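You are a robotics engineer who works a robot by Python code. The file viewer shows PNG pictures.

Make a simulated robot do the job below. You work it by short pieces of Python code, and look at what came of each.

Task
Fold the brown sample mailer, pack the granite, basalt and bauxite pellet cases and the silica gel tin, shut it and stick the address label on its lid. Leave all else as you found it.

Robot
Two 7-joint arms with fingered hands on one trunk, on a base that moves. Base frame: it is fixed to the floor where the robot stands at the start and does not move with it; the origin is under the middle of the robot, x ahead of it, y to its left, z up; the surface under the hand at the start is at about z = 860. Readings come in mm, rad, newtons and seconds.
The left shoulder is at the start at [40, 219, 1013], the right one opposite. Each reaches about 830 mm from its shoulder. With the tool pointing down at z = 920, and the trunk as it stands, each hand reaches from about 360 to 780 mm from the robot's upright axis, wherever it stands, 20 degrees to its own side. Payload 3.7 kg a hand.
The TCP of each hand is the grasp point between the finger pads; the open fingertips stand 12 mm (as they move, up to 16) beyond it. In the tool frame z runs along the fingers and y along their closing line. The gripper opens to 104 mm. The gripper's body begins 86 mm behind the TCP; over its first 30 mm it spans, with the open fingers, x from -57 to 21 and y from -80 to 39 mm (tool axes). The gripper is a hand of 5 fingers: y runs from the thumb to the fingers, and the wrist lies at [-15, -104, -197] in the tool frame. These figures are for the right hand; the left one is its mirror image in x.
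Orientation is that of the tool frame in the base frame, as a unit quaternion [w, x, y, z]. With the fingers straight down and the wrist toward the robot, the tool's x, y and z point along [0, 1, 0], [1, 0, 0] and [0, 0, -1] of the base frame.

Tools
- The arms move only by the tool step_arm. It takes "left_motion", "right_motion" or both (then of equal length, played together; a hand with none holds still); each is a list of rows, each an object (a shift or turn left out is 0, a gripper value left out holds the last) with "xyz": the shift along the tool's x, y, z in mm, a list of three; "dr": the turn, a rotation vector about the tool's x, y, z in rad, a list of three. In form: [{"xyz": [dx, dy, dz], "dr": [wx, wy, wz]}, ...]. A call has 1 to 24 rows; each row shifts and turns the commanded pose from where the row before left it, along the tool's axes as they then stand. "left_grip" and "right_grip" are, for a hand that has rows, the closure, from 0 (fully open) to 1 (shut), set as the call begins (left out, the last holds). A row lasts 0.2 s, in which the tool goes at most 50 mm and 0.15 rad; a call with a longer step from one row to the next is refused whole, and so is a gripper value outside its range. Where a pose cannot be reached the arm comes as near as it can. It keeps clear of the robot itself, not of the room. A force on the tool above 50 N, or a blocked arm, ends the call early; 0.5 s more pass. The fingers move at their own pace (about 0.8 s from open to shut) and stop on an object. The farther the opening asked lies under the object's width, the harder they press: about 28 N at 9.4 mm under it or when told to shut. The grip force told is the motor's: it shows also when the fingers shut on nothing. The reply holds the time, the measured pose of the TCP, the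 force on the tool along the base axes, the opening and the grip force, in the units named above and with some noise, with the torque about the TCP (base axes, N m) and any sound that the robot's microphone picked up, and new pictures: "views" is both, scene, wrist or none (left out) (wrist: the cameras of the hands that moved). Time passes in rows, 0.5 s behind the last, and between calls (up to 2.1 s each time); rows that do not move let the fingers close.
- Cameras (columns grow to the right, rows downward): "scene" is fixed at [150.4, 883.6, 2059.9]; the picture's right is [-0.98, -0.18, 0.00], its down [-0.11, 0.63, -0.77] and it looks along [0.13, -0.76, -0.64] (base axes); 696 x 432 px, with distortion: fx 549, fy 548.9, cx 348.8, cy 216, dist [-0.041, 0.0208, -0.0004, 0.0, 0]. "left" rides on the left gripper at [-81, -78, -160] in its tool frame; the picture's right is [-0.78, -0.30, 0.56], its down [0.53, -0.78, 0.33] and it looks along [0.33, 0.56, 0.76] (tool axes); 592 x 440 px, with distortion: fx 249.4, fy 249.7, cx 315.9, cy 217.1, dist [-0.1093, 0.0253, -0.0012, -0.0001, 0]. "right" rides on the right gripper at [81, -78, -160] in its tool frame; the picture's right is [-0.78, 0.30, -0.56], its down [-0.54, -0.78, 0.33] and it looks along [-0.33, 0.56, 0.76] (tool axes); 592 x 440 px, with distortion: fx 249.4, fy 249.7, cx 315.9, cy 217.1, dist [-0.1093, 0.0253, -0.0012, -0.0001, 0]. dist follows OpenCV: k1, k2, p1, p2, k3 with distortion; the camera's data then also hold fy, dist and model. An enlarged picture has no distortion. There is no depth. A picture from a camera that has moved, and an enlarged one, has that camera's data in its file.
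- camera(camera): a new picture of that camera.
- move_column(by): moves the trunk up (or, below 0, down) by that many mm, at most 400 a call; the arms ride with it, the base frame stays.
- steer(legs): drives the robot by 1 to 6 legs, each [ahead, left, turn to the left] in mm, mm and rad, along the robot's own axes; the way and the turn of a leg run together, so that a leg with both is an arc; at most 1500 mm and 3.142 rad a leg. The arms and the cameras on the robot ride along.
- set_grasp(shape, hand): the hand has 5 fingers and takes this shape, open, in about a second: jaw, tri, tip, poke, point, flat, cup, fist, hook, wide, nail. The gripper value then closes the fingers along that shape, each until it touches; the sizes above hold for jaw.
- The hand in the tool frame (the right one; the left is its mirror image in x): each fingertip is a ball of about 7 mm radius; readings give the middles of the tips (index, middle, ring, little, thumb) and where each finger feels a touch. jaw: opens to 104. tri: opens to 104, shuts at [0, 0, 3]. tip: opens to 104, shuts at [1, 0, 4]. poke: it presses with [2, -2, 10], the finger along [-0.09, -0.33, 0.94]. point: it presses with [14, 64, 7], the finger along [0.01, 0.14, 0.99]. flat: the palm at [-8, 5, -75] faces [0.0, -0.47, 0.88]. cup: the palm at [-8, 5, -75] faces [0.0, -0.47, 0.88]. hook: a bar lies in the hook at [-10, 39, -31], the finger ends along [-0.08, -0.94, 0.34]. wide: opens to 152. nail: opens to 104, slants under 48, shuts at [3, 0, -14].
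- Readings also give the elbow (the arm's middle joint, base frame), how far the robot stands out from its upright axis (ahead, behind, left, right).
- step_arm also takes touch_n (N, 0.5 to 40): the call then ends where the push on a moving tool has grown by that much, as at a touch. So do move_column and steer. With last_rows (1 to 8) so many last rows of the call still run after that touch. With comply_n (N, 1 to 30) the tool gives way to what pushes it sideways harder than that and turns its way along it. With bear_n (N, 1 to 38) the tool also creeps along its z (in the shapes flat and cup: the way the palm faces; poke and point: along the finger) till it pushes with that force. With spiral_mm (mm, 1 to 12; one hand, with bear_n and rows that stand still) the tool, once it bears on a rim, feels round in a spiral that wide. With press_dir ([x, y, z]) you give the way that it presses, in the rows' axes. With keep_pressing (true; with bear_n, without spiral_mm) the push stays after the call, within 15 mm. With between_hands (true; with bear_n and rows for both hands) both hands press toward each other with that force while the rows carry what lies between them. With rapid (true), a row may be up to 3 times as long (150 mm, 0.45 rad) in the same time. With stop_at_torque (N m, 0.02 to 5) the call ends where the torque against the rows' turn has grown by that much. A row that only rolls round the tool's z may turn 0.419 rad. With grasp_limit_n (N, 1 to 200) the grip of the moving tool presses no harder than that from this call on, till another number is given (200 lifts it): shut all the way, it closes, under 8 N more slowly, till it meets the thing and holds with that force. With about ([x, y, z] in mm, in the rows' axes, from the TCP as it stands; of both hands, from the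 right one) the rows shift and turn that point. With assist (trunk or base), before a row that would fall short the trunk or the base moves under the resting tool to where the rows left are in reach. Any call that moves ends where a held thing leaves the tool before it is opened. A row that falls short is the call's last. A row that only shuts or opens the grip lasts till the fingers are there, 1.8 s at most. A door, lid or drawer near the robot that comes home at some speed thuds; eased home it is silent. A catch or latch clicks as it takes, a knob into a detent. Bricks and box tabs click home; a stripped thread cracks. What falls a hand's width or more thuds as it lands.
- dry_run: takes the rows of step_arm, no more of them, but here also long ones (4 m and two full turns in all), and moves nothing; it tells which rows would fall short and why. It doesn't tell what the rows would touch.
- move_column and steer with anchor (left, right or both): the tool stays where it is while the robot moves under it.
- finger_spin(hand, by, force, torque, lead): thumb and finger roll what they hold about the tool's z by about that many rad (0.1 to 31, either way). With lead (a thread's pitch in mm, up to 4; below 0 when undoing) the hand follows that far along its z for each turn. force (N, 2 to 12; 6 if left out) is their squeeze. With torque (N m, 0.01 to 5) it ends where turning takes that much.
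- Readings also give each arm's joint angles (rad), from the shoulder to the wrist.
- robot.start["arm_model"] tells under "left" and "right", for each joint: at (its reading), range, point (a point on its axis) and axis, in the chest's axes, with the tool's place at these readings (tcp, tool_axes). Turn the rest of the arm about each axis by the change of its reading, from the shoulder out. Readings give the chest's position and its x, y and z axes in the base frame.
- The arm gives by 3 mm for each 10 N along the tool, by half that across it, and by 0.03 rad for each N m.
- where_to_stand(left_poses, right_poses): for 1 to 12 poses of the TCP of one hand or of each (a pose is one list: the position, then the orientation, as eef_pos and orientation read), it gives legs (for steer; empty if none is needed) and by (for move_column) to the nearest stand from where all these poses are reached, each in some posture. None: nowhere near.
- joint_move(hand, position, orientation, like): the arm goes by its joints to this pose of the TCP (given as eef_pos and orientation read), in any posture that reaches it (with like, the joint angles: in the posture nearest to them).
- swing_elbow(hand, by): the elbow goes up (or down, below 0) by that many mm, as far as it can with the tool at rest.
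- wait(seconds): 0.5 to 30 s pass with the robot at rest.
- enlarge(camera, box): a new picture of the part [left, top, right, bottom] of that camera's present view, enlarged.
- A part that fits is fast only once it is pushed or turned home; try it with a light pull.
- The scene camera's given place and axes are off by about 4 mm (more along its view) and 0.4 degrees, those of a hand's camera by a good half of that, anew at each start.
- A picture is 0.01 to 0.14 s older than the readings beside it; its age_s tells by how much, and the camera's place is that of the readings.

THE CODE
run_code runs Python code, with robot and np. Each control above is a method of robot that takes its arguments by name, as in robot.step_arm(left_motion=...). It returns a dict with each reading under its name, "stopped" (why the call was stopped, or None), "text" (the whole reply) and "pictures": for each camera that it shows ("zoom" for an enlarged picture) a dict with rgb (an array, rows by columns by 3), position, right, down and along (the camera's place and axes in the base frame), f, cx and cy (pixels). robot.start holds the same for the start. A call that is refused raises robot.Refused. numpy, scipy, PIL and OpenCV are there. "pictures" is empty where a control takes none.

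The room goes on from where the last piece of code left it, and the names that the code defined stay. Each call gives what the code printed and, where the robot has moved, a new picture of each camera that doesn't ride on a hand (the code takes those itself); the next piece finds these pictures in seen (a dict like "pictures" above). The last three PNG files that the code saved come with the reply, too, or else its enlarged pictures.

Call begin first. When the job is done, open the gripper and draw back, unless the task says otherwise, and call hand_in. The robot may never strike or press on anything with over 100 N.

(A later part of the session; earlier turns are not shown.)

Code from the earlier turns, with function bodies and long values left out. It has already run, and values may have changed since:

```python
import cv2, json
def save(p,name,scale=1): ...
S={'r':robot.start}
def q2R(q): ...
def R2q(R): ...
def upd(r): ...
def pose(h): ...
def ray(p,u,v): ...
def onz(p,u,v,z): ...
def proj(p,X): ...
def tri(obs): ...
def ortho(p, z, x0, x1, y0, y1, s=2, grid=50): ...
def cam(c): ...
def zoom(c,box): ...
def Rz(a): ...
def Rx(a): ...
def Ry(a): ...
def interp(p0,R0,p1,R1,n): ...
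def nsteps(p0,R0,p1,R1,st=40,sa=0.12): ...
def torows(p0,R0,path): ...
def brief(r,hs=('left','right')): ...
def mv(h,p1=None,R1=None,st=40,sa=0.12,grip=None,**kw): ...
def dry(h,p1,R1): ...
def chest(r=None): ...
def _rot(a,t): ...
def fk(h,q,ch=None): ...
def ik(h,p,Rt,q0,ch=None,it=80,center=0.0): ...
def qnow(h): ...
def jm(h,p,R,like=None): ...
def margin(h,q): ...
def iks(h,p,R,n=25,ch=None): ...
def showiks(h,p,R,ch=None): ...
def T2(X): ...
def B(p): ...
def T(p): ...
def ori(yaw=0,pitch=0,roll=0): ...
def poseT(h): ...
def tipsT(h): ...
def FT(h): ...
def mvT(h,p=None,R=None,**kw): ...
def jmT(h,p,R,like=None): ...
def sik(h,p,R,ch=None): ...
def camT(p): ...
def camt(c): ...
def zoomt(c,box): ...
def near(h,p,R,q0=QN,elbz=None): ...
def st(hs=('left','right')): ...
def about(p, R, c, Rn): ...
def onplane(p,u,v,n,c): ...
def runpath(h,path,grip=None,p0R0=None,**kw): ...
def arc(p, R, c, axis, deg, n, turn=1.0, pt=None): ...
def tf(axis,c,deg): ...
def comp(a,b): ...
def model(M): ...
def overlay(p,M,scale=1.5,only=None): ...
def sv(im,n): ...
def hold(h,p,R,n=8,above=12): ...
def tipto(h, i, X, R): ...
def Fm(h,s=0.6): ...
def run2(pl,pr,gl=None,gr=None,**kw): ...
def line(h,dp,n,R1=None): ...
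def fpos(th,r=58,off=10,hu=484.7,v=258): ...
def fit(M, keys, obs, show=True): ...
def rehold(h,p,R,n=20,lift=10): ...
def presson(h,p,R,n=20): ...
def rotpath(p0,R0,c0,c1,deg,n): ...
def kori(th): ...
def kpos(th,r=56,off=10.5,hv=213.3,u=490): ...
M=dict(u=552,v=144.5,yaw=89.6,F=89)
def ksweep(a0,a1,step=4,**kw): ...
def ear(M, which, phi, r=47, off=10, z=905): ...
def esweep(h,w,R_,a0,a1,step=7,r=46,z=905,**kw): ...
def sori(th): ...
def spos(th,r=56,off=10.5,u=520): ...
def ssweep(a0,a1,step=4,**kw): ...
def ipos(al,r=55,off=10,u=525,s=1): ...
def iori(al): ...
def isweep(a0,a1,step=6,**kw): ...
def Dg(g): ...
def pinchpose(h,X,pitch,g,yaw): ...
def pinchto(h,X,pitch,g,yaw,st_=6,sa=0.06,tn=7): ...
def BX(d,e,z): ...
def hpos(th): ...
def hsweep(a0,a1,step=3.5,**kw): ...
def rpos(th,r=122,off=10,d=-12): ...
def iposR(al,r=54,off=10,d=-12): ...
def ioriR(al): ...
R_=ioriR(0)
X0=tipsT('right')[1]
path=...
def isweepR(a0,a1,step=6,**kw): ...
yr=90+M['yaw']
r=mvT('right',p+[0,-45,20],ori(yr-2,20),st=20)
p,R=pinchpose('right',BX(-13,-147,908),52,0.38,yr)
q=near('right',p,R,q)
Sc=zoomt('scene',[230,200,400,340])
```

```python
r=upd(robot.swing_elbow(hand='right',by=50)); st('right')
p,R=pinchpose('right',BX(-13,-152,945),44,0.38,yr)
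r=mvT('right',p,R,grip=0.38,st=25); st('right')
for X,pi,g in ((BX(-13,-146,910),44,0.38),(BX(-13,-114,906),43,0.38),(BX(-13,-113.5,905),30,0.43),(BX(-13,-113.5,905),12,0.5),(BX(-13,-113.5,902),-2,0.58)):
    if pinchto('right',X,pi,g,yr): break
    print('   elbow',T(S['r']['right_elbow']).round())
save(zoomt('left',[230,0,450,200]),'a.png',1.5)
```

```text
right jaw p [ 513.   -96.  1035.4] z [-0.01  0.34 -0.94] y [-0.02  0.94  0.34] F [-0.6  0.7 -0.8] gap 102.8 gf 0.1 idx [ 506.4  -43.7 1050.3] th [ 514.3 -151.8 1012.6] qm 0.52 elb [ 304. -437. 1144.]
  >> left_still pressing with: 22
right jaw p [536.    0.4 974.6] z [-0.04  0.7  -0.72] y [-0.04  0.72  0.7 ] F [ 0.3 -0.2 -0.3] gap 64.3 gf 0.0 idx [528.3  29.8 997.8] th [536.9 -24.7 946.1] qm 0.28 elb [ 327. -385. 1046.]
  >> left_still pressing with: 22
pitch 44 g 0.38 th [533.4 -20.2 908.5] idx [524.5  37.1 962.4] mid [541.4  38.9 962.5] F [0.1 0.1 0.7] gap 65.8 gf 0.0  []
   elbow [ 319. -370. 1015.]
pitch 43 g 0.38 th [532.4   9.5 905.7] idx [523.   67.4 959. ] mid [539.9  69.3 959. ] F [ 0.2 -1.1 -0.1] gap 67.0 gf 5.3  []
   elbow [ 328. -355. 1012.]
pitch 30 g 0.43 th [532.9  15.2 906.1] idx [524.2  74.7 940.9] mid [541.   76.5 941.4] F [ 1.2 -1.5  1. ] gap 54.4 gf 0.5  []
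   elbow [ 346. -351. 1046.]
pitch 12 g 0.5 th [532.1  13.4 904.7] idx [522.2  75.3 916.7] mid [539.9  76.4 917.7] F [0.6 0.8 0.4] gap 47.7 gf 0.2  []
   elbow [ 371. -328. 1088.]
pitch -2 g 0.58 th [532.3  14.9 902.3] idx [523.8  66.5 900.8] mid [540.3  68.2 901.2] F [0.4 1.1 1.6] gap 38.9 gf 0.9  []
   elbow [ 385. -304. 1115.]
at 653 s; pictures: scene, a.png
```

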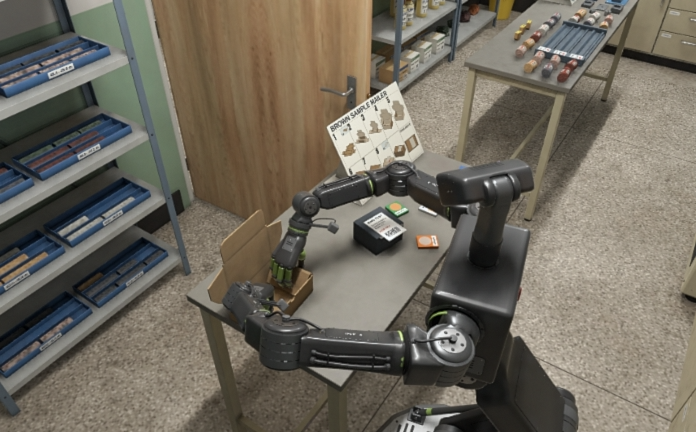

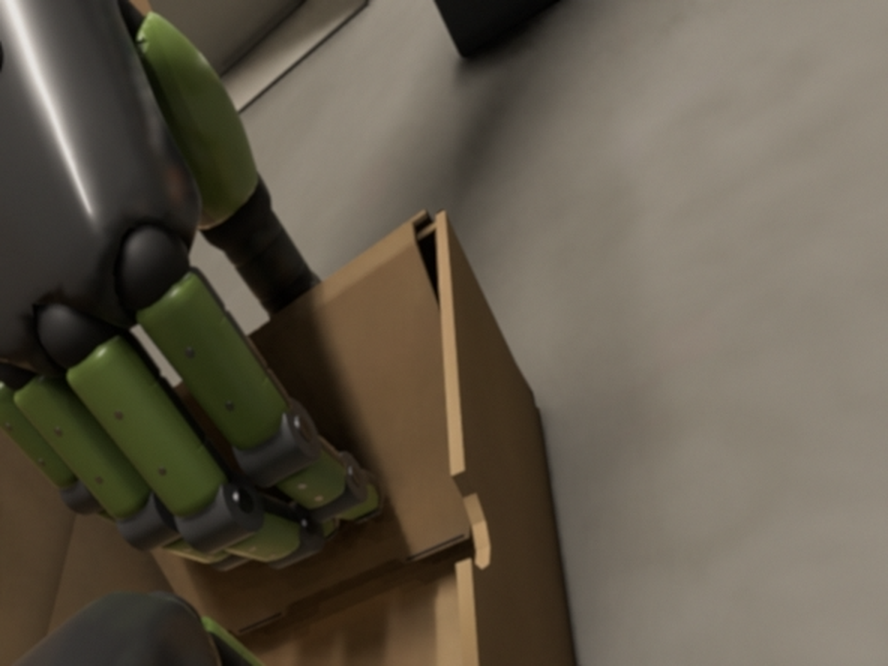

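```python
for X,pi,g in ((BX(-13,-112.5,899),-4,0.68),(BX(-13,-112,896),-4,0.77)):
    if pinchto('right',X,pi,g,yr,st_=3): break
    st('right')
for g in (0.85,0.93,1.0):
    p,R=poseT('right'); tgt=BX(-13,-99,897); dv=np.array([0,np.clip(tgt[1]-p[1],-4,4)+0.25*FT('right')[1],0])
    r=runpath('right',interp(p,R,p+dv,R,4),grip=g); st('right')
r=upd(robot.step_arm(right_motion=[{}]*3)); st('right')
save(zoomt('left',[250,90,390,200]),'a.png',1.5)
```

```text
pitch -4 g 0.68 th [532.2  13.9 896.9] idx [524.1  53.9 893.9] mid [541.   55.5 893. ] F [-0.3 -1.5  0.3] gap 32.3 gf 5.0  []
right jaw p [531.3  34.4 897.6] z [ 0.   -0.07 -1.  ] y [-0.05  1.   -0.07] F [-0.3 -1.5  0.3] gap 32.3 gf 5.0 idx [524.1  53.9 893.9] th [532.2  13.9 896.9] qm 0.94 elb [ 389. -295. 1114.]
  >> left_still pressing with: 22 | right_touch: [[6.4, 15.0, 5.2], [-11.6, 15.1, 5.5], -, -, [0.4, -13.4, 0.5]]
pitch -4 g 0.77 th [531.2  14.5 896.9] idx [523.8  47.6 893.7] mid [540.   49.4 894.6] F [ 0.1 -2.8  1.2] gap 25.6 gf 10.6  []
right jaw p [530.6  31.4 898. ] z [ 0.   -0.07 -1.  ] y [-0.06  1.   -0.07] F [ 0.1 -2.8  1.2] gap 25.6 gf 10.6 idx [523.8  47.6 893.7] th [531.2  14.5 896.9] qm 0.95 elb [ 387. -298. 1118.]
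  >> left_still pressing with: 22 | right_touch: [[6.1, 13.4, 4.8], [-10.7, 13.9, 5.1], -, -, [-0.4, -11.7, 0.8]]
right jaw p [532.1  31.3 898.7] z [ 0.01 -0.07 -1.  ] y [-0.06  1.   -0.07] F [1.1 1.1 0.6] gap 18.4 gf 11.1 idx [525.2  47.6 893.1] th [532.7  15.2 898.5] qm 0.95 elb [ 386. -301. 1118.]
  >> left_still pressing with: 22 | right_touch: [[6.4, 12.2, 5.6], [-12.3, 13.1, 7.1], [-27.0, 11.3, 2.2], -, [-0.4, -10.4, 1.5]]
right jaw p [531.3  25.3 898.4] z [ 0.   -0.07 -1.  ] y [-0.06  1.   -0.07] F [ 1.4 -2.1 -0.1] gap 10.3 gf 17.5 idx [524.6  34.7 895.9] th [532.4  16.5 898.3] qm 0.95 elb [ 386. -306. 1120.]
  >> left_still pressing with: 22 | right_touch: [[6.2, 6.0, 3.7], [-11.0, 5.5, 2.3], -, -, [-0.2, -4.3, 0.9]]
right jaw p [530.6  25.3 898.6] z [ 0.   -0.07 -1.  ] y [-0.06  1.   -0.07] F [-0.3 -2.8  1.7] gap 7.6 gf 28.0 idx [525.3  33.4 894.5] th [533.3  15.5 897.3] qm 0.94 elb [ 383. -305. 1116.]
  >> left_still pressing with: 22 | right_touch: [[5.2, 5.2, 3.3], [-11.5, 4.9, 3.5], [-26.6, 4.3, 0.6], [-42.5, 3.0, -12.4], [-1.1, -6.0, 0.2]]
right jaw p [530.6  25.4 898.6] z [ 0.   -0.07 -1.  ] y [-0.06  1.   -0.07] F [ 0.7 -3.2  2.1] gap 7.4 gf 28.2 idx [525.3  33.5 894.5] th [533.3  15.6 897.3] qm 0.94 elb [ 384. -306. 1120.]
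  >> left_mean force: [-2.42, 1.56, 22.1] | left_still pressing with: 22 | right_mean force: [-0.97, -3.71, 1.44] | right_touch: [[4.9, 4.8, 3.9], [-11.9, 4.3, 3.3], [-27.4, 3.9, -0.2], [-43.7, 2.3, -11.5], [-1.0, -5.2, 0.3]]
at 659 s; pictures: scene, a.png
```

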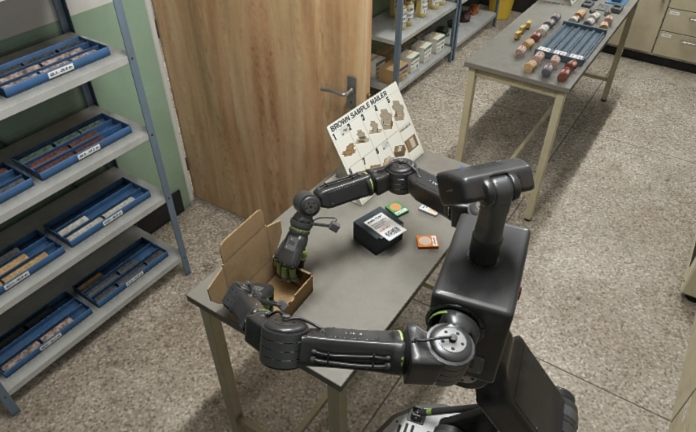

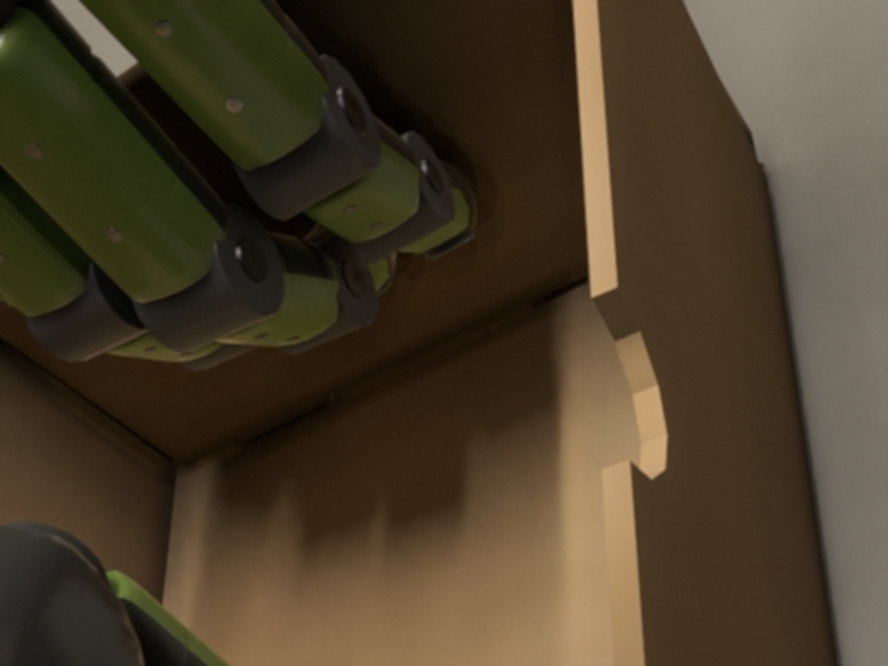

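```python
p,R=poseT('right')
r=runpath('right',interp(p,R,p+[0,-2,0],R,4),grip=0.85); st('right')
r=upd(robot.step_arm(right_motion=[{}]*4,right_grip=0.65)); st('right')
p,R=poseT('right'); r=mvT('right',p+[0,0,90],R,st=12)
save(zoomt('left',[250,50,420,220]),'a.png',1.5)
p,R=poseT('left'); r=mvT('left',p+[0,0,20],R,st=10); r=mvT('left',p+[0,0,110],R,st=25)
r=mvT('left',[400,380,1030],ori(-50,10))
r=mvT('right',[470,-10,1010],ori(60,0)); st()
M.update(sR=90,pR=90,iR=90,F=90,K=90)
Rc=camt('right'); sv(overlay(Rc,M,2),'b.png')
Sc=zoomt('scene',[200,195,350,345]); Sc['position']=Sc['position']+np.array([0,3.3,0]); save(Sc,'c.png',1.6)
```

```text
right jaw p [530.2  23.7 898. ] z [ 0.   -0.07 -1.  ] y [-0.06  1.   -0.07] F [ 0.6  1.4 -0.1] gap 16.0 gf 0.0 idx [524.4  35.6 894.8] th [532.    9.  896.4] qm 0.95 elb [ 383. -305. 1120.]
  >> left_still pressing with: 22 | right_touch: [[4.8, 6.6, 4.5], -, -, -, -] | heard: click, click, click, click
right jaw p [530.2  23.3 898. ] z [ 0.   -0.07 -1.  ] y [-0.06  1.   -0.07] F [-0.8 -0.4 -0.7] gap 37.2 gf 0.1 idx [522.8  48.5 891.7] th [532.   -3.  896.4] qm 0.95 elb [ 384. -305. 1120.]
  >> left_mean force: [-2.03, 0.71, 22.47] | left_still pressing with: 22 | right_mean force: [0.05, 0.19, 0.02]
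left jaw p [ 400.8  382.2 1028.6] z [ 0.11 -0.13 -0.99] y [ 0.63 -0.76  0.17] F [ 0.1 -0.6 -0.9] gap 0.0 gf 28.1 idx [ 398.2  374.7 1024.8] th [ 402.5  382.1 1028.6] qm 0.40 elb [  32.  529. 1200.]
right jaw p [ 467.6  -10.9 1010.4] z [-0.  0. -1.] y [ 0.5   0.86 -0.  ] F [0.4 0.3 0.6] gap 37.2 gf 0.0 idx [ 475.6   14.4 1006. ] th [ 454.6  -33.6 1006.9] qm 0.50 elb [ 342. -387. 1166.]
at 674 s; pictures: scene, a.png, b.png, c.png
```

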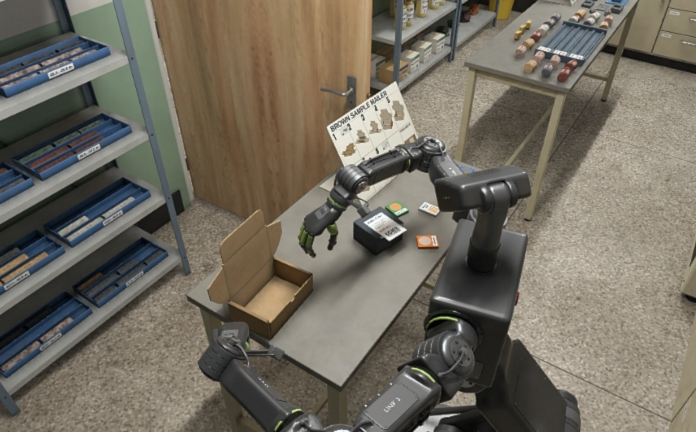

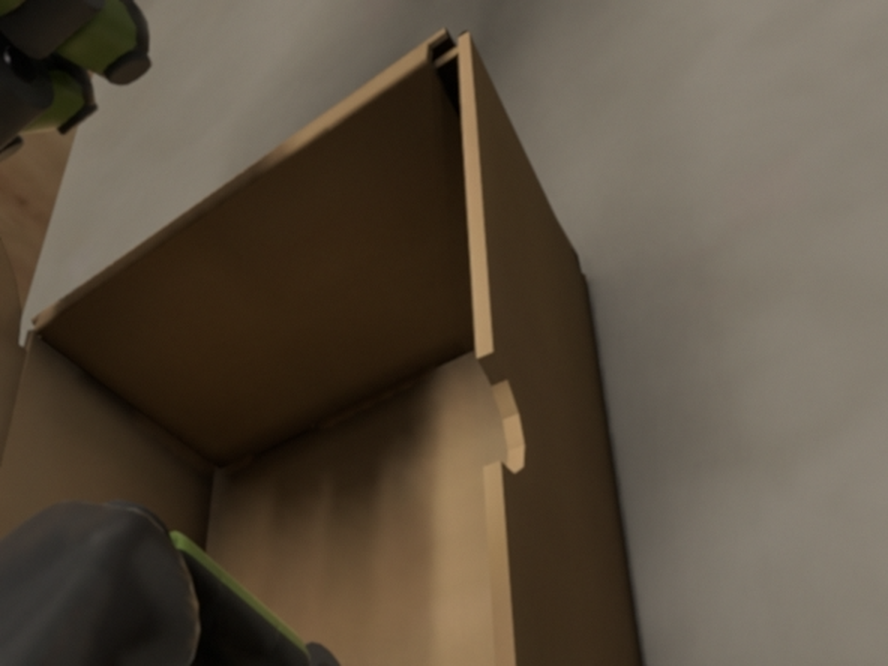

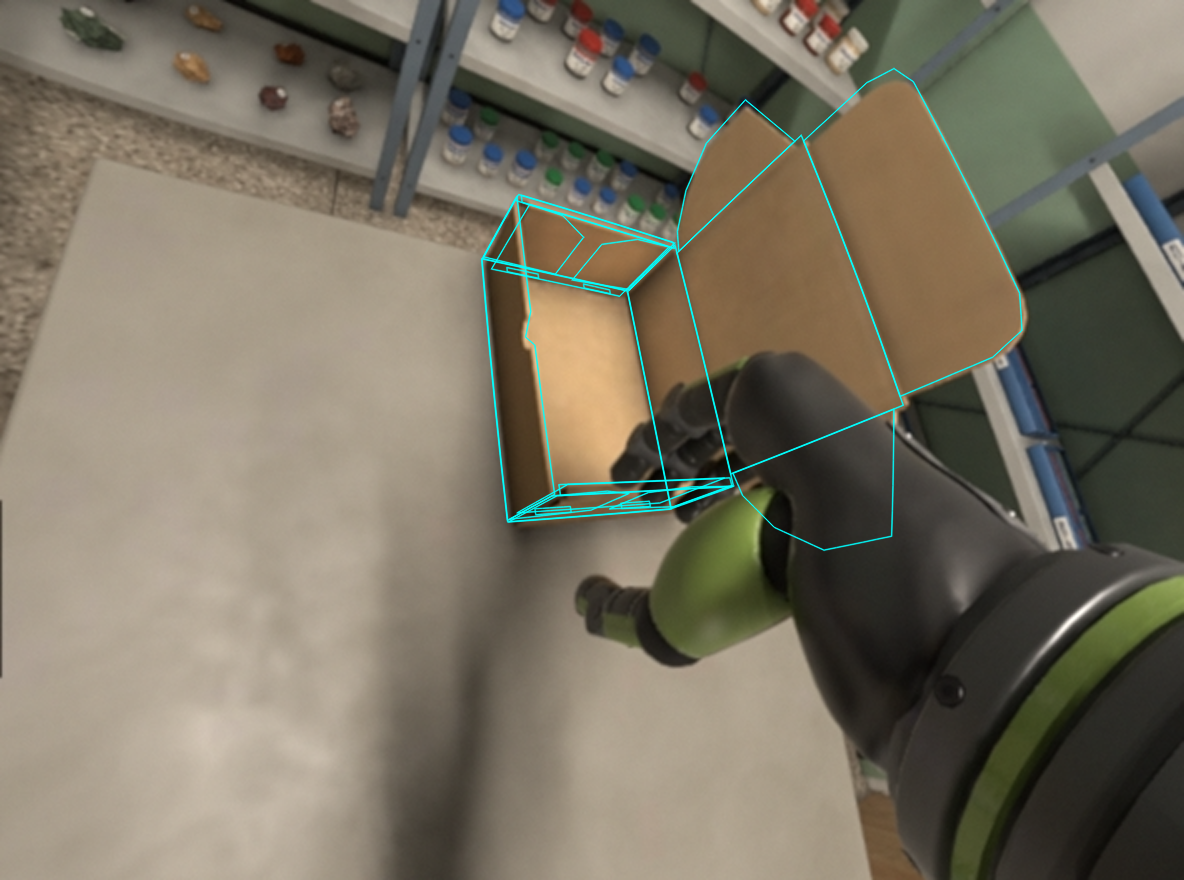

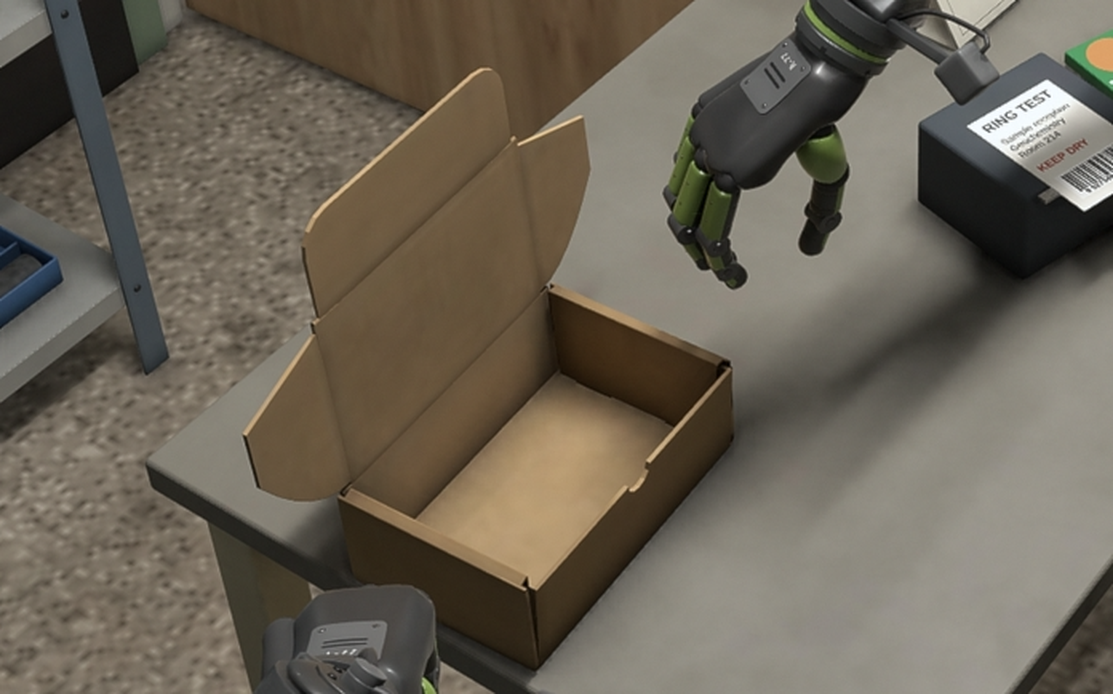

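```python
def bright(p,g=0.6): 
    return (255*(p['rgb']/255.)**g).astype(np.uint8)
def zat(c,X,w=100,h=None):
    p=camt(c); u,v=proj(p,X)[0]; h=h or w*0.75; H_,W_=p['rgb'].shape[:2]
    u=np.clip(u,w/2,W_-w/2); v=np.clip(v,h/2,H_-h/2)
    z=zoomt(c,[int(u-w/2),int(v-h/2),int(u+w/2),int(v+h/2)])
    if c=='scene': z['position']=z['position']+np.array([0,3.3,0])
    return z
r=mvT('right',[520,60,985],ori(80,-5))
Z=zat('right',BX(0,94,865),110); sv(cv2.resize(bright(Z),None,fx=1.7,fy=1.7,interpolation=cv2.INTER_CUBIC),'a.png')
Z=zat('scene',BX(0,-94,875),70); sv(cv2.resize(bright(Z),None,fx=1.7,fy=1.7,interpolation=cv2.INTER_CUBIC),'b.png')
```

```text
at 680 s; pictures: scene, a.png, b.png
```

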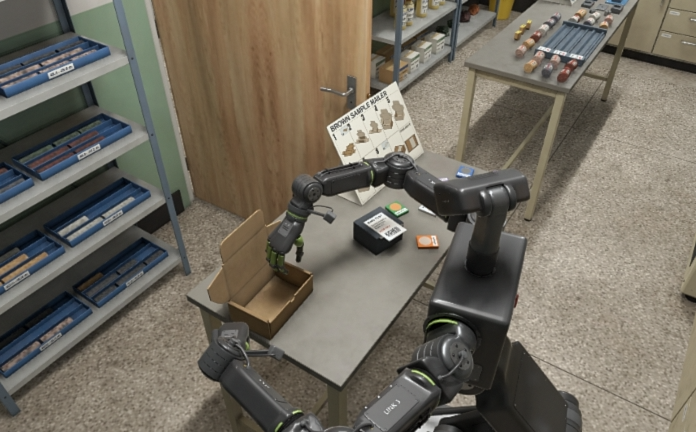

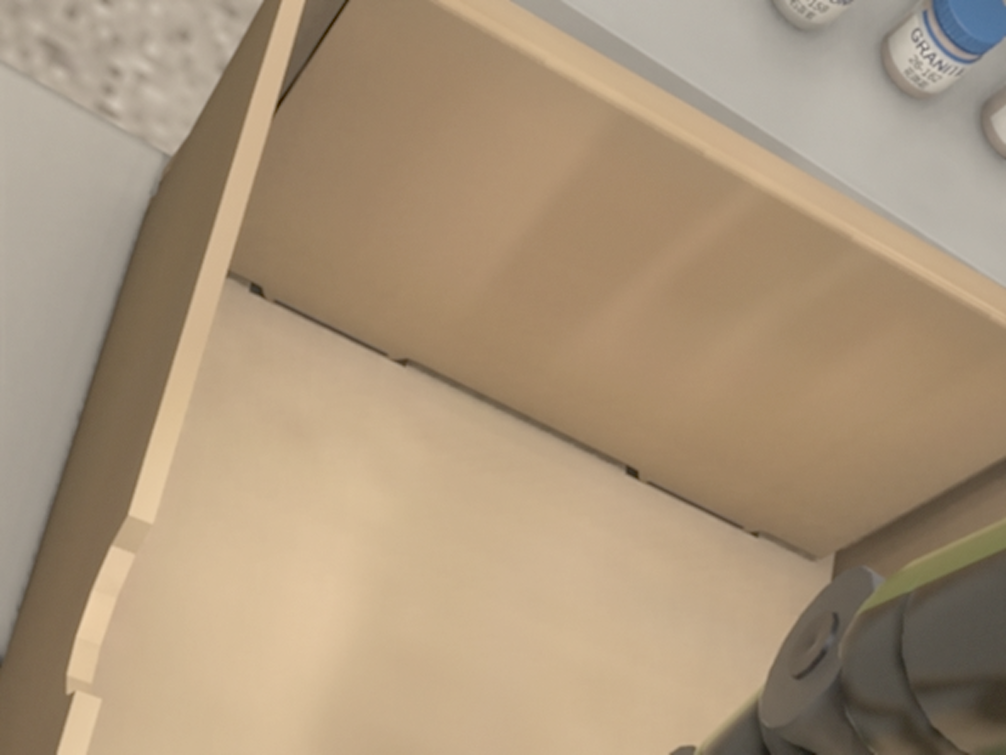

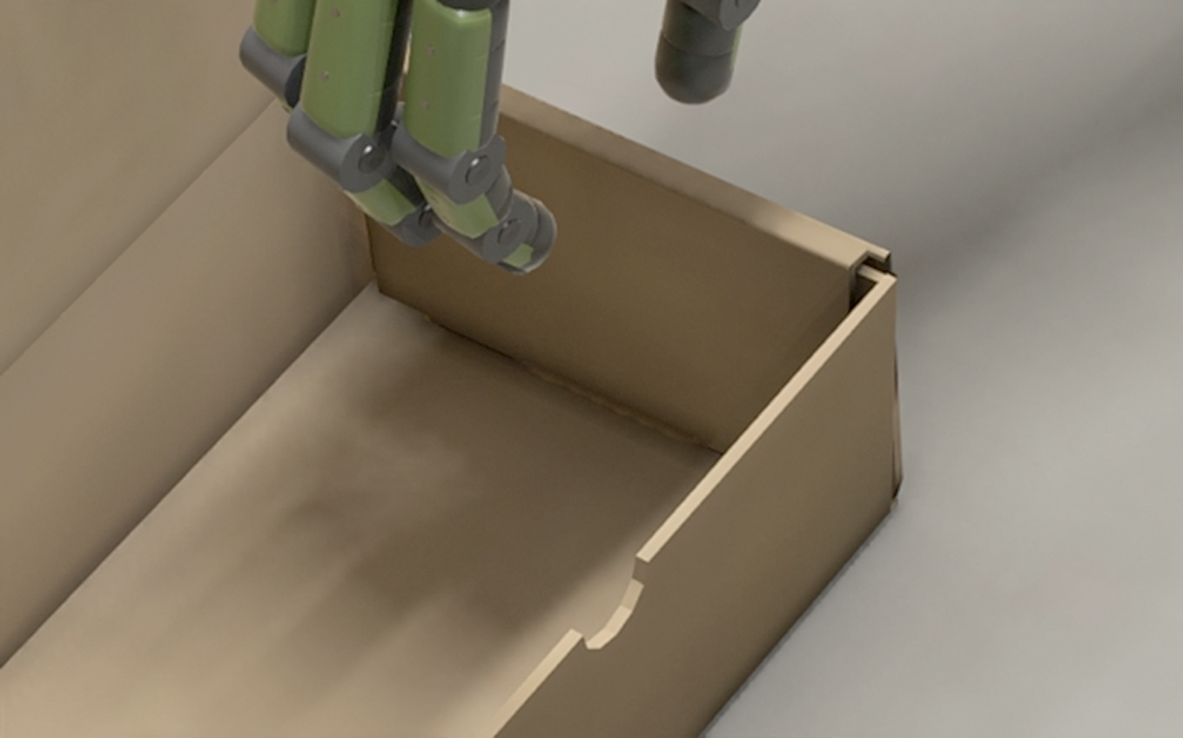

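```python
r=mvT('right',[470,-120,1020],ori(50,0))
r=mvT('left',BX(-23,66,1010),ori(-74,-5)); r=mvT('left',BX(-23,66,985),ori(-74,-5)); st('left')
Z=zat('left',BX(0,-94,865),110); sv(cv2.resize(bright(Z,0.45),None,fx=1.7,fy=1.7,interpolation=cv2.INTER_CUBIC),'a.png')
Z=zat('left',BX(35,-94,865),50); sv(cv2.resize(bright(Z,0.45),None,fx=1.4,fy=1.4,interpolation=cv2.INTER_CUBIC),'b.png')
```

```text
left jaw p [515.3 193.2 984.7] z [-0.03  0.08 -1.  ] y [ 0.28 -0.96 -0.09] F [ 1.1 -0.3  0.3] gap 0.0 gf 28.0 idx [509.6 188.5 980. ] th [516.8 192.5 984.4] qm 0.53 elb [ 240.  398. 1232.]
at 689 s; pictures: scene, a.png, b.png
```

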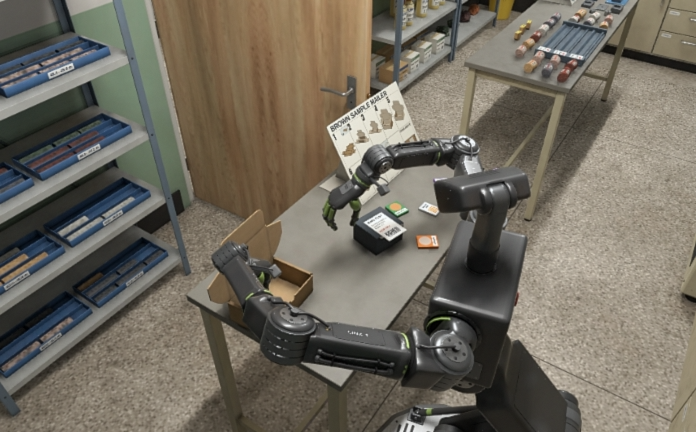

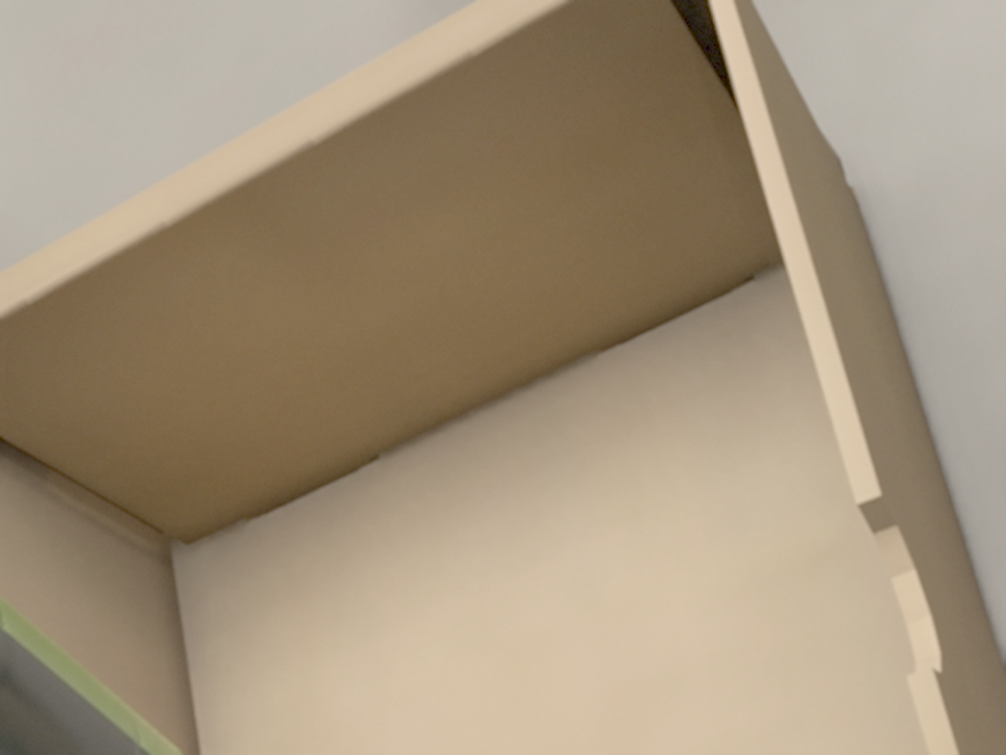

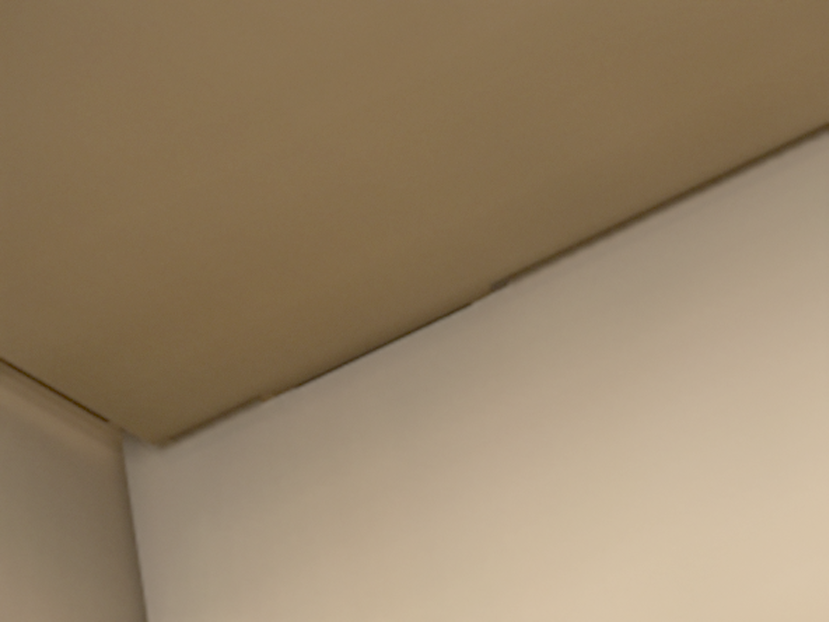

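```python
HEARD=[]
def upd(r):
    if 'left_eef_pos' in r: S['r']=r
    for l in r.get('text','').split('\n'):
        if l.startswith('heard'): HEARD.append((r.get('time_s'),l)); print('   !!',r.get('time_s'),l)
    return r
Rl=ori(-87,0)
r=mvT('left',BX(-10,96,975),Rl); r=mvT('left',BX(-10,96,957),Rl,st=10)
r=mvT('left',BX(-10,96,940),Rl,st=1.5,touch_n=2); st('left'); print(tipsT('left').round(1))
r=mvT('right',[500,40,1000],ori(80,-5))
Z=zat('right',BX(0,94,865),110); sv(cv2.resize(bright(Z),None,fx=1.7,fy=1.7,interpolation=cv2.INTER_CUBIC),'a.png')
r=upd(robot.step_arm(left_motion=[{}]*10,bear_n=15)); st('left')
Z=zat('right',BX(0,94,865),110); sv(cv2.resize(bright(Z),None,fx=1.7,fy=1.7,interpolation=cv2.INTER_CUBIC),'b.png')
p,R=poseT('left'); r=mvT('left',p+[0,0,30],R,st=6)
Z=zat('right',BX(0,94,865),110); sv(cv2.resize(bright(Z),None,fx=1.7,fy=1.7,interpolation=cv2.INTER_CUBIC),'c.png')
```

```text
left jaw p [524.2 221.2 949.4] z [-0.    0.01 -1.  ] y [ 0.05 -1.   -0.01] F [0.  1.4 1.4] gap 0.0 gf 28.2 idx [517.5 217.5 944.9] th [525.4 220.1 949.2] qm 0.63 elb [ 250.  406. 1184.]
STOPPED: stopped in row 8 (left hand): the force on the tool changed by as much as was asked; the commanded pose now lies on the row's line, as far along as the tool got
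  >> stopped in row 8 (left hand): the force on the tool changed by as much as was asked; the commanded pose now lies on the row's line, as far along as the tool got
[[517.5 217.5 944.9]
 [533.1 219.7 946.3]
 [553.  218.4 949.4]
 [567.2 216.8 961.3]
 [525.4 220.1 949.2]]
left jaw p [524.1 221.  902.3] z [-0.    0.01 -1.  ] y [ 0.05 -1.   -0.01] F [-0.5  0.6  0.4] gap 0.0 gf 15.5 idx [518.4 217.8 898.1] th [526.2 220.5 902.5] qm 0.63 elb [ 254.  405. 1161.]
  >> left_mean force: [0.05, -0.38, 0.69] | right_mean force: [0.09, -0.05, 0.08]
at 704 s; pictures: scene, a.png, b.png, c.png
```

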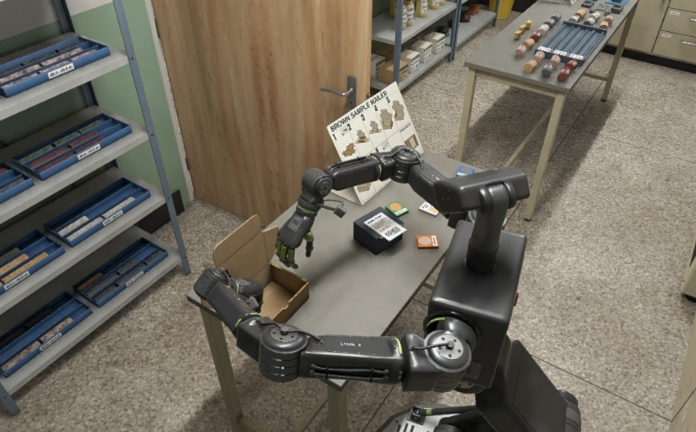

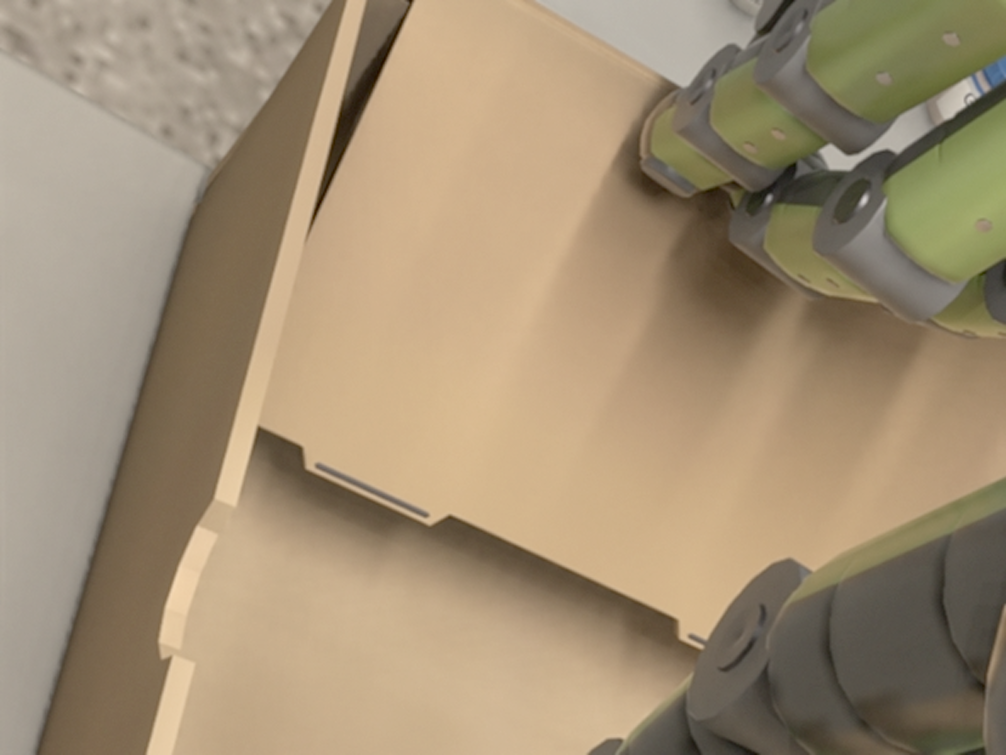

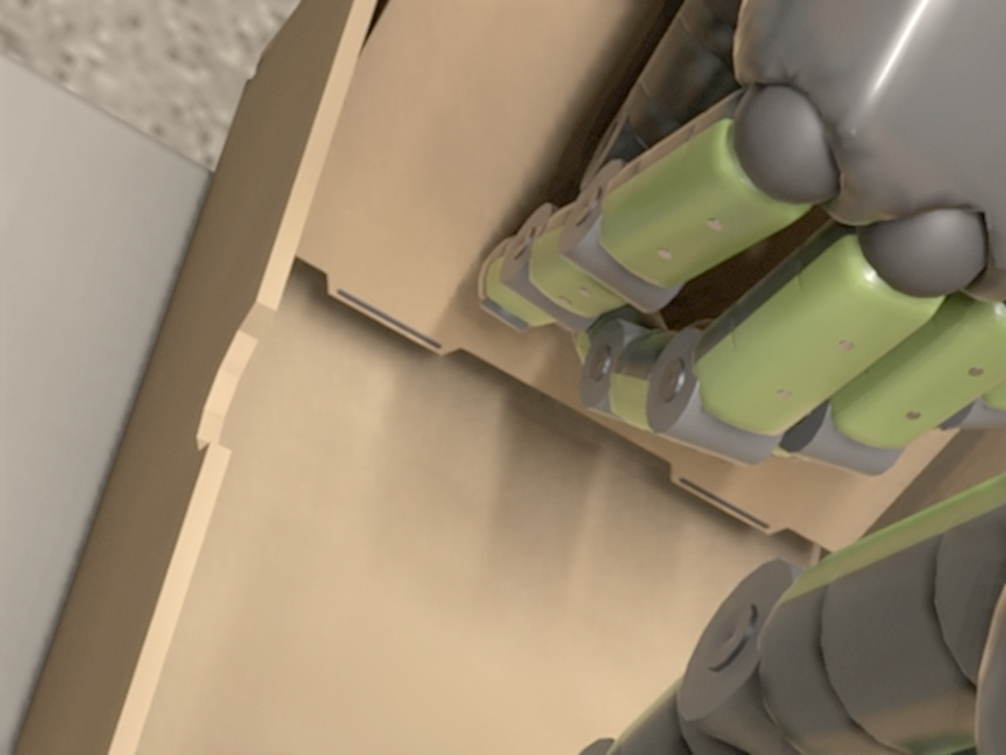

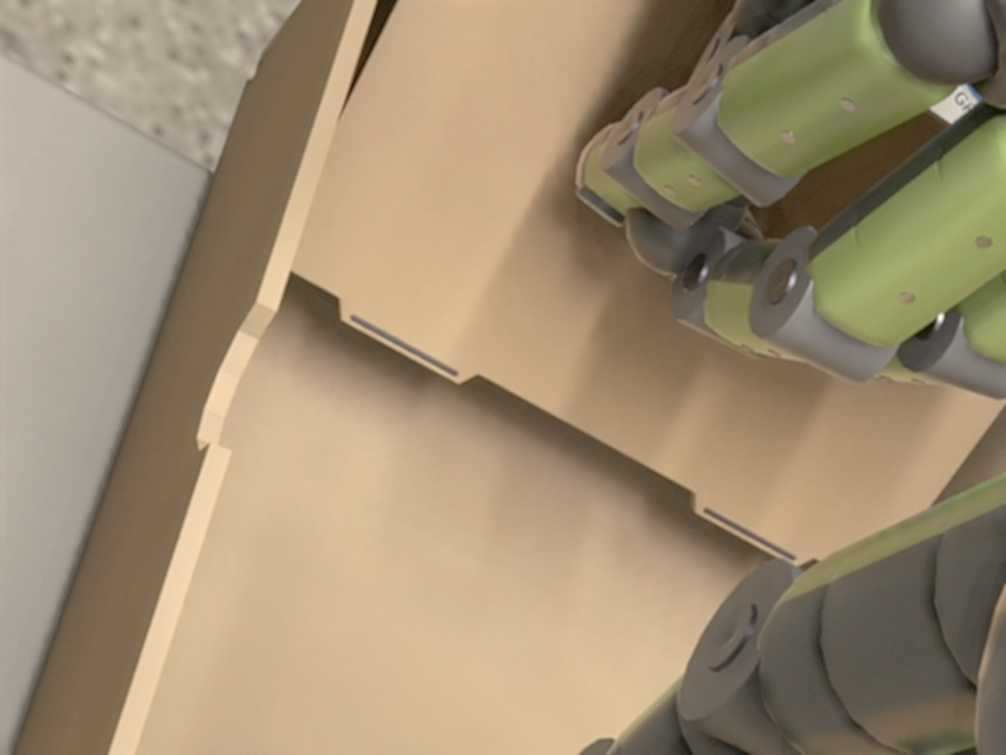

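```python
st('left'); st('right')
p,R=poseT('left')
print(p,R)
print(M)
```

```text
left jaw p [525.1 220.6 932.1] z [-0.    0.01 -1.  ] y [ 0.05 -1.   -0.01] F [ 0.1  0.4 -0.3] gap 0.0 gf 28.1 idx [517.6 219.9 929.1] th [526.  212.6 934. ] qm 0.64 elb [ 250.  407. 1177.]
right jaw p [498.9  41.5 999.4] z [-0.02 -0.09 -1.  ] y [ 0.17  0.98 -0.09] F [-0.4  0.5  0.3] gap 37.2 gf 0.0 idx [497.   66.8 992.5] th [494.6  15.4 998.2] qm 0.82 elb [ 381. -313. 1154.]
[525.063 220.581 932.1  ] [[ 0.999  0.049 -0.001]
 [ 0.049 -0.999  0.006]
 [-0.001 -0.006 -1.   ]]
{'u': 539.5, 'v': 126.5, 'yaw': 3.0, 'F': 90, 'K': 90, 'eKL': 94, 'eFL': 92, 'sL': 90, 'pL': 90, 'iL': 90, 'eKR': 92, 'eFR': 92, 'sR': 90, 'pR': 90, 'iR': 90}
at 704 s; pictures: none, as the robot has not moved
```

```python
r=mvT('left',[525,205,1040],ori(-87,0),st=15); st('left')
ps=camt('scene'); pl=camt('left'); pr=camt('right')
save(zat('scene',BX(0,30,900),200),'a.png',1); save(pl,'b.png',1.6); save(pr,'c.png',1.6)
```

```text
left jaw p [ 523.1  205.3 1038.9] z [-0.   -0.01 -1.  ] y [ 0.05 -1.    0.01] F [-0.2  0.3  0.5] gap 0.0 gf 27.3 idx [ 517.2  207.2 1037.2] th [ 524.8  194.7 1042.3] qm 0.65 elb [ 248.  389. 1222.]
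at 706 s; pictures: scene, a.png, b.png, c.png
```

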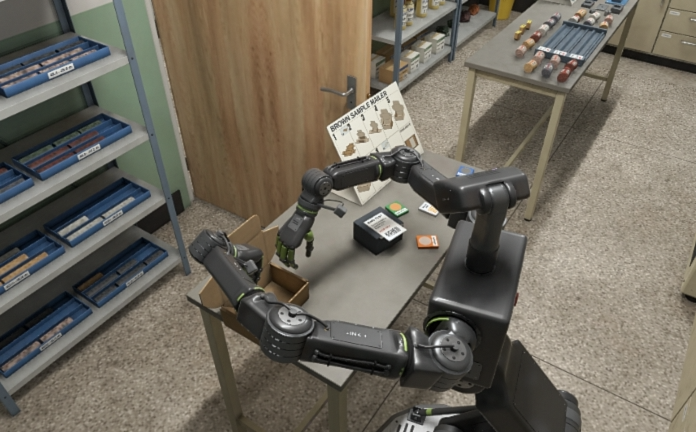

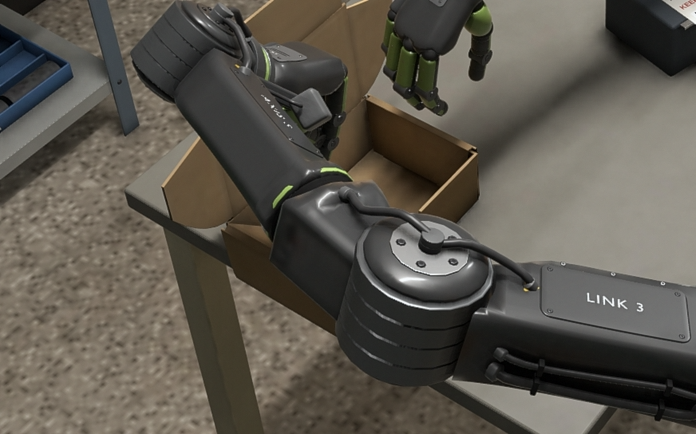

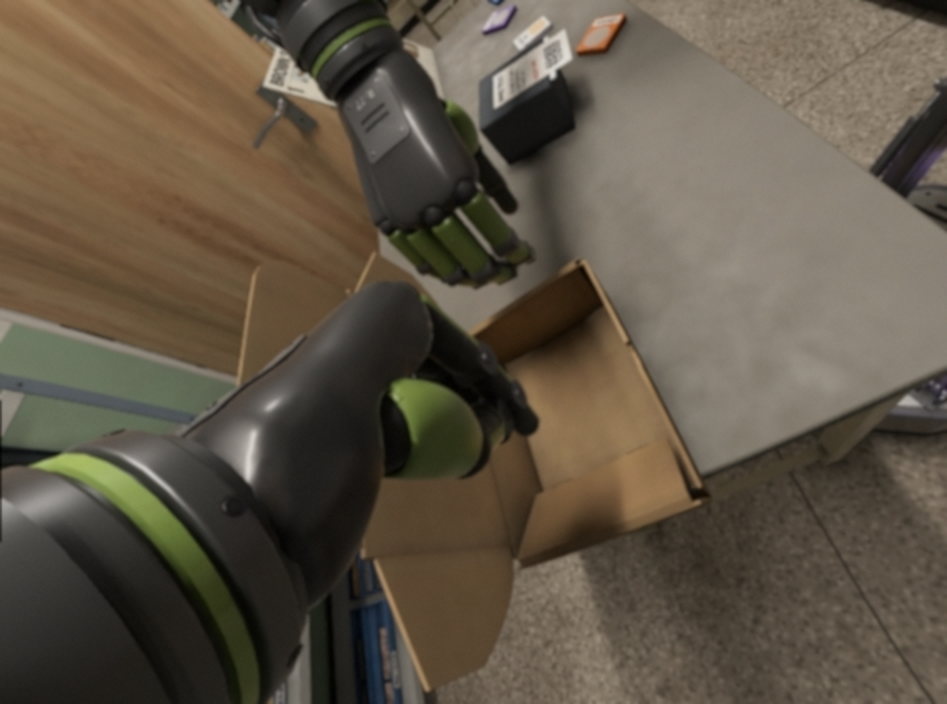

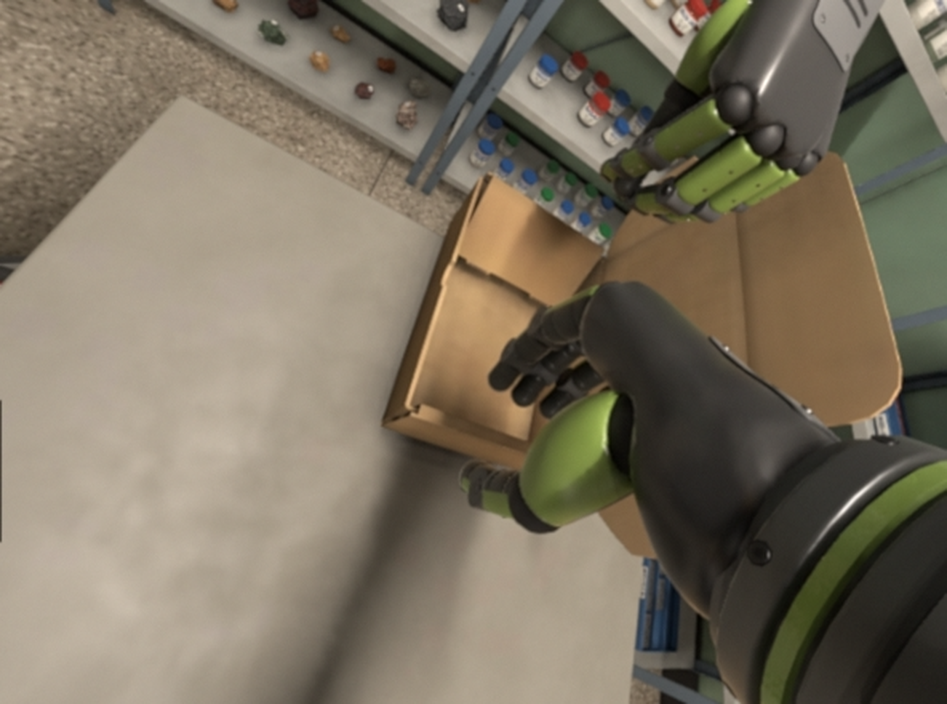

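```python
z1=zoomt('right',[255,95,395,215]); z2=zoomt('left',[305,230,465,370])
save(z1,'a.png',1.3); save(z2,'b.png',1.3)
print(z1['rgb'].shape,z2['rgb'].shape)
sv(overlay(pr,M,1.6),'c.png')
```

```text
(444, 592, 3) (444, 592, 3)
at 706 s; pictures: a.png, b.png, c.png
```

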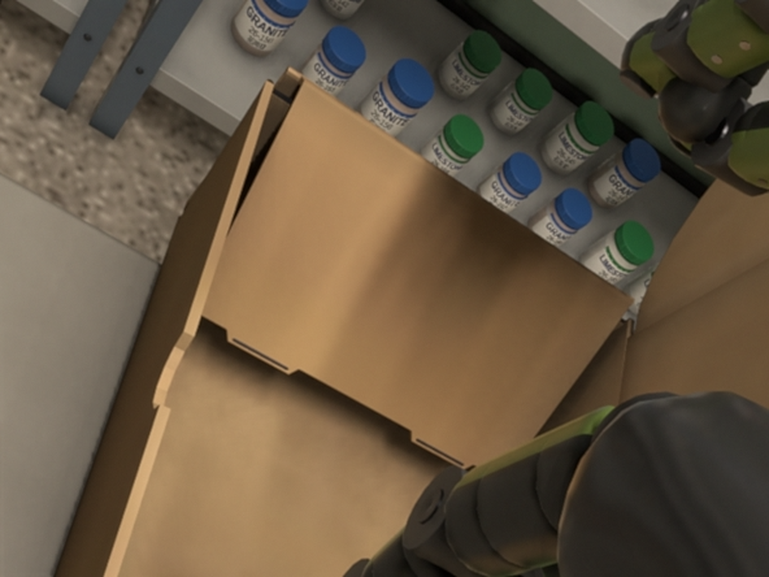

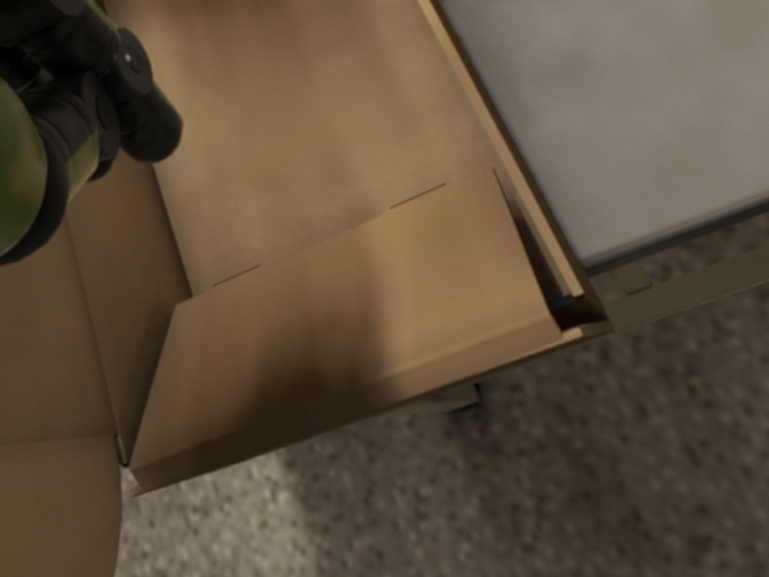

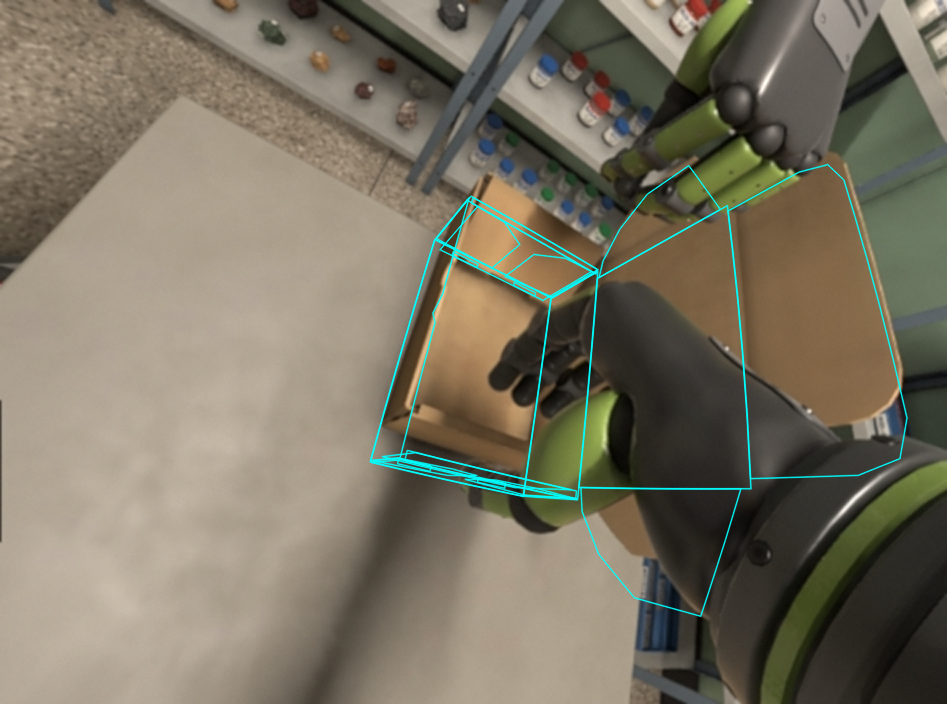

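```python
obs=[(pr,'base',3,384/1.6,427/1.6),(pr,'F',5,405/1.6,408/1.6),(z1,'F',1,268/1.3,83/1.3),(z1,'F',2,190/1.3,338/1.3),(z1,'F',4,163/1.3,405/1.3),
     (pl,'F',5,580/1.6,262/1.6),(z2,'F',1,578/1.3,295/1.3),(z2,'K',1,122/1.3,462/1.3)]
print(model(M)['base'].round())
M2=fit({**M,'v':155},['u','v','yaw','F'],obs)
sv(overlay(pr,M2,1.6),'a.png'); sv(overlay(z1,M2,1.3),'b.png'); sv(overlay(z2,M2,1.3),'c.png')
```

```text
[[465. 225. 862.]
 [603. 232. 862.]
 [614.  28. 862.]
 [476.  21. 862.]]
{'u': 544.7, 'v': 151.4, 'yaw': 0.5, 'F': 87.0} res mm [-1.5 -1.3  2.1  1.5  1.7 -0.4  0.7 -0.2  1.3  2.2  1.1 -5.7  1.9 -0.4 -1.2  2.9]
at 706 s; pictures: a.png, b.png, c.png
```

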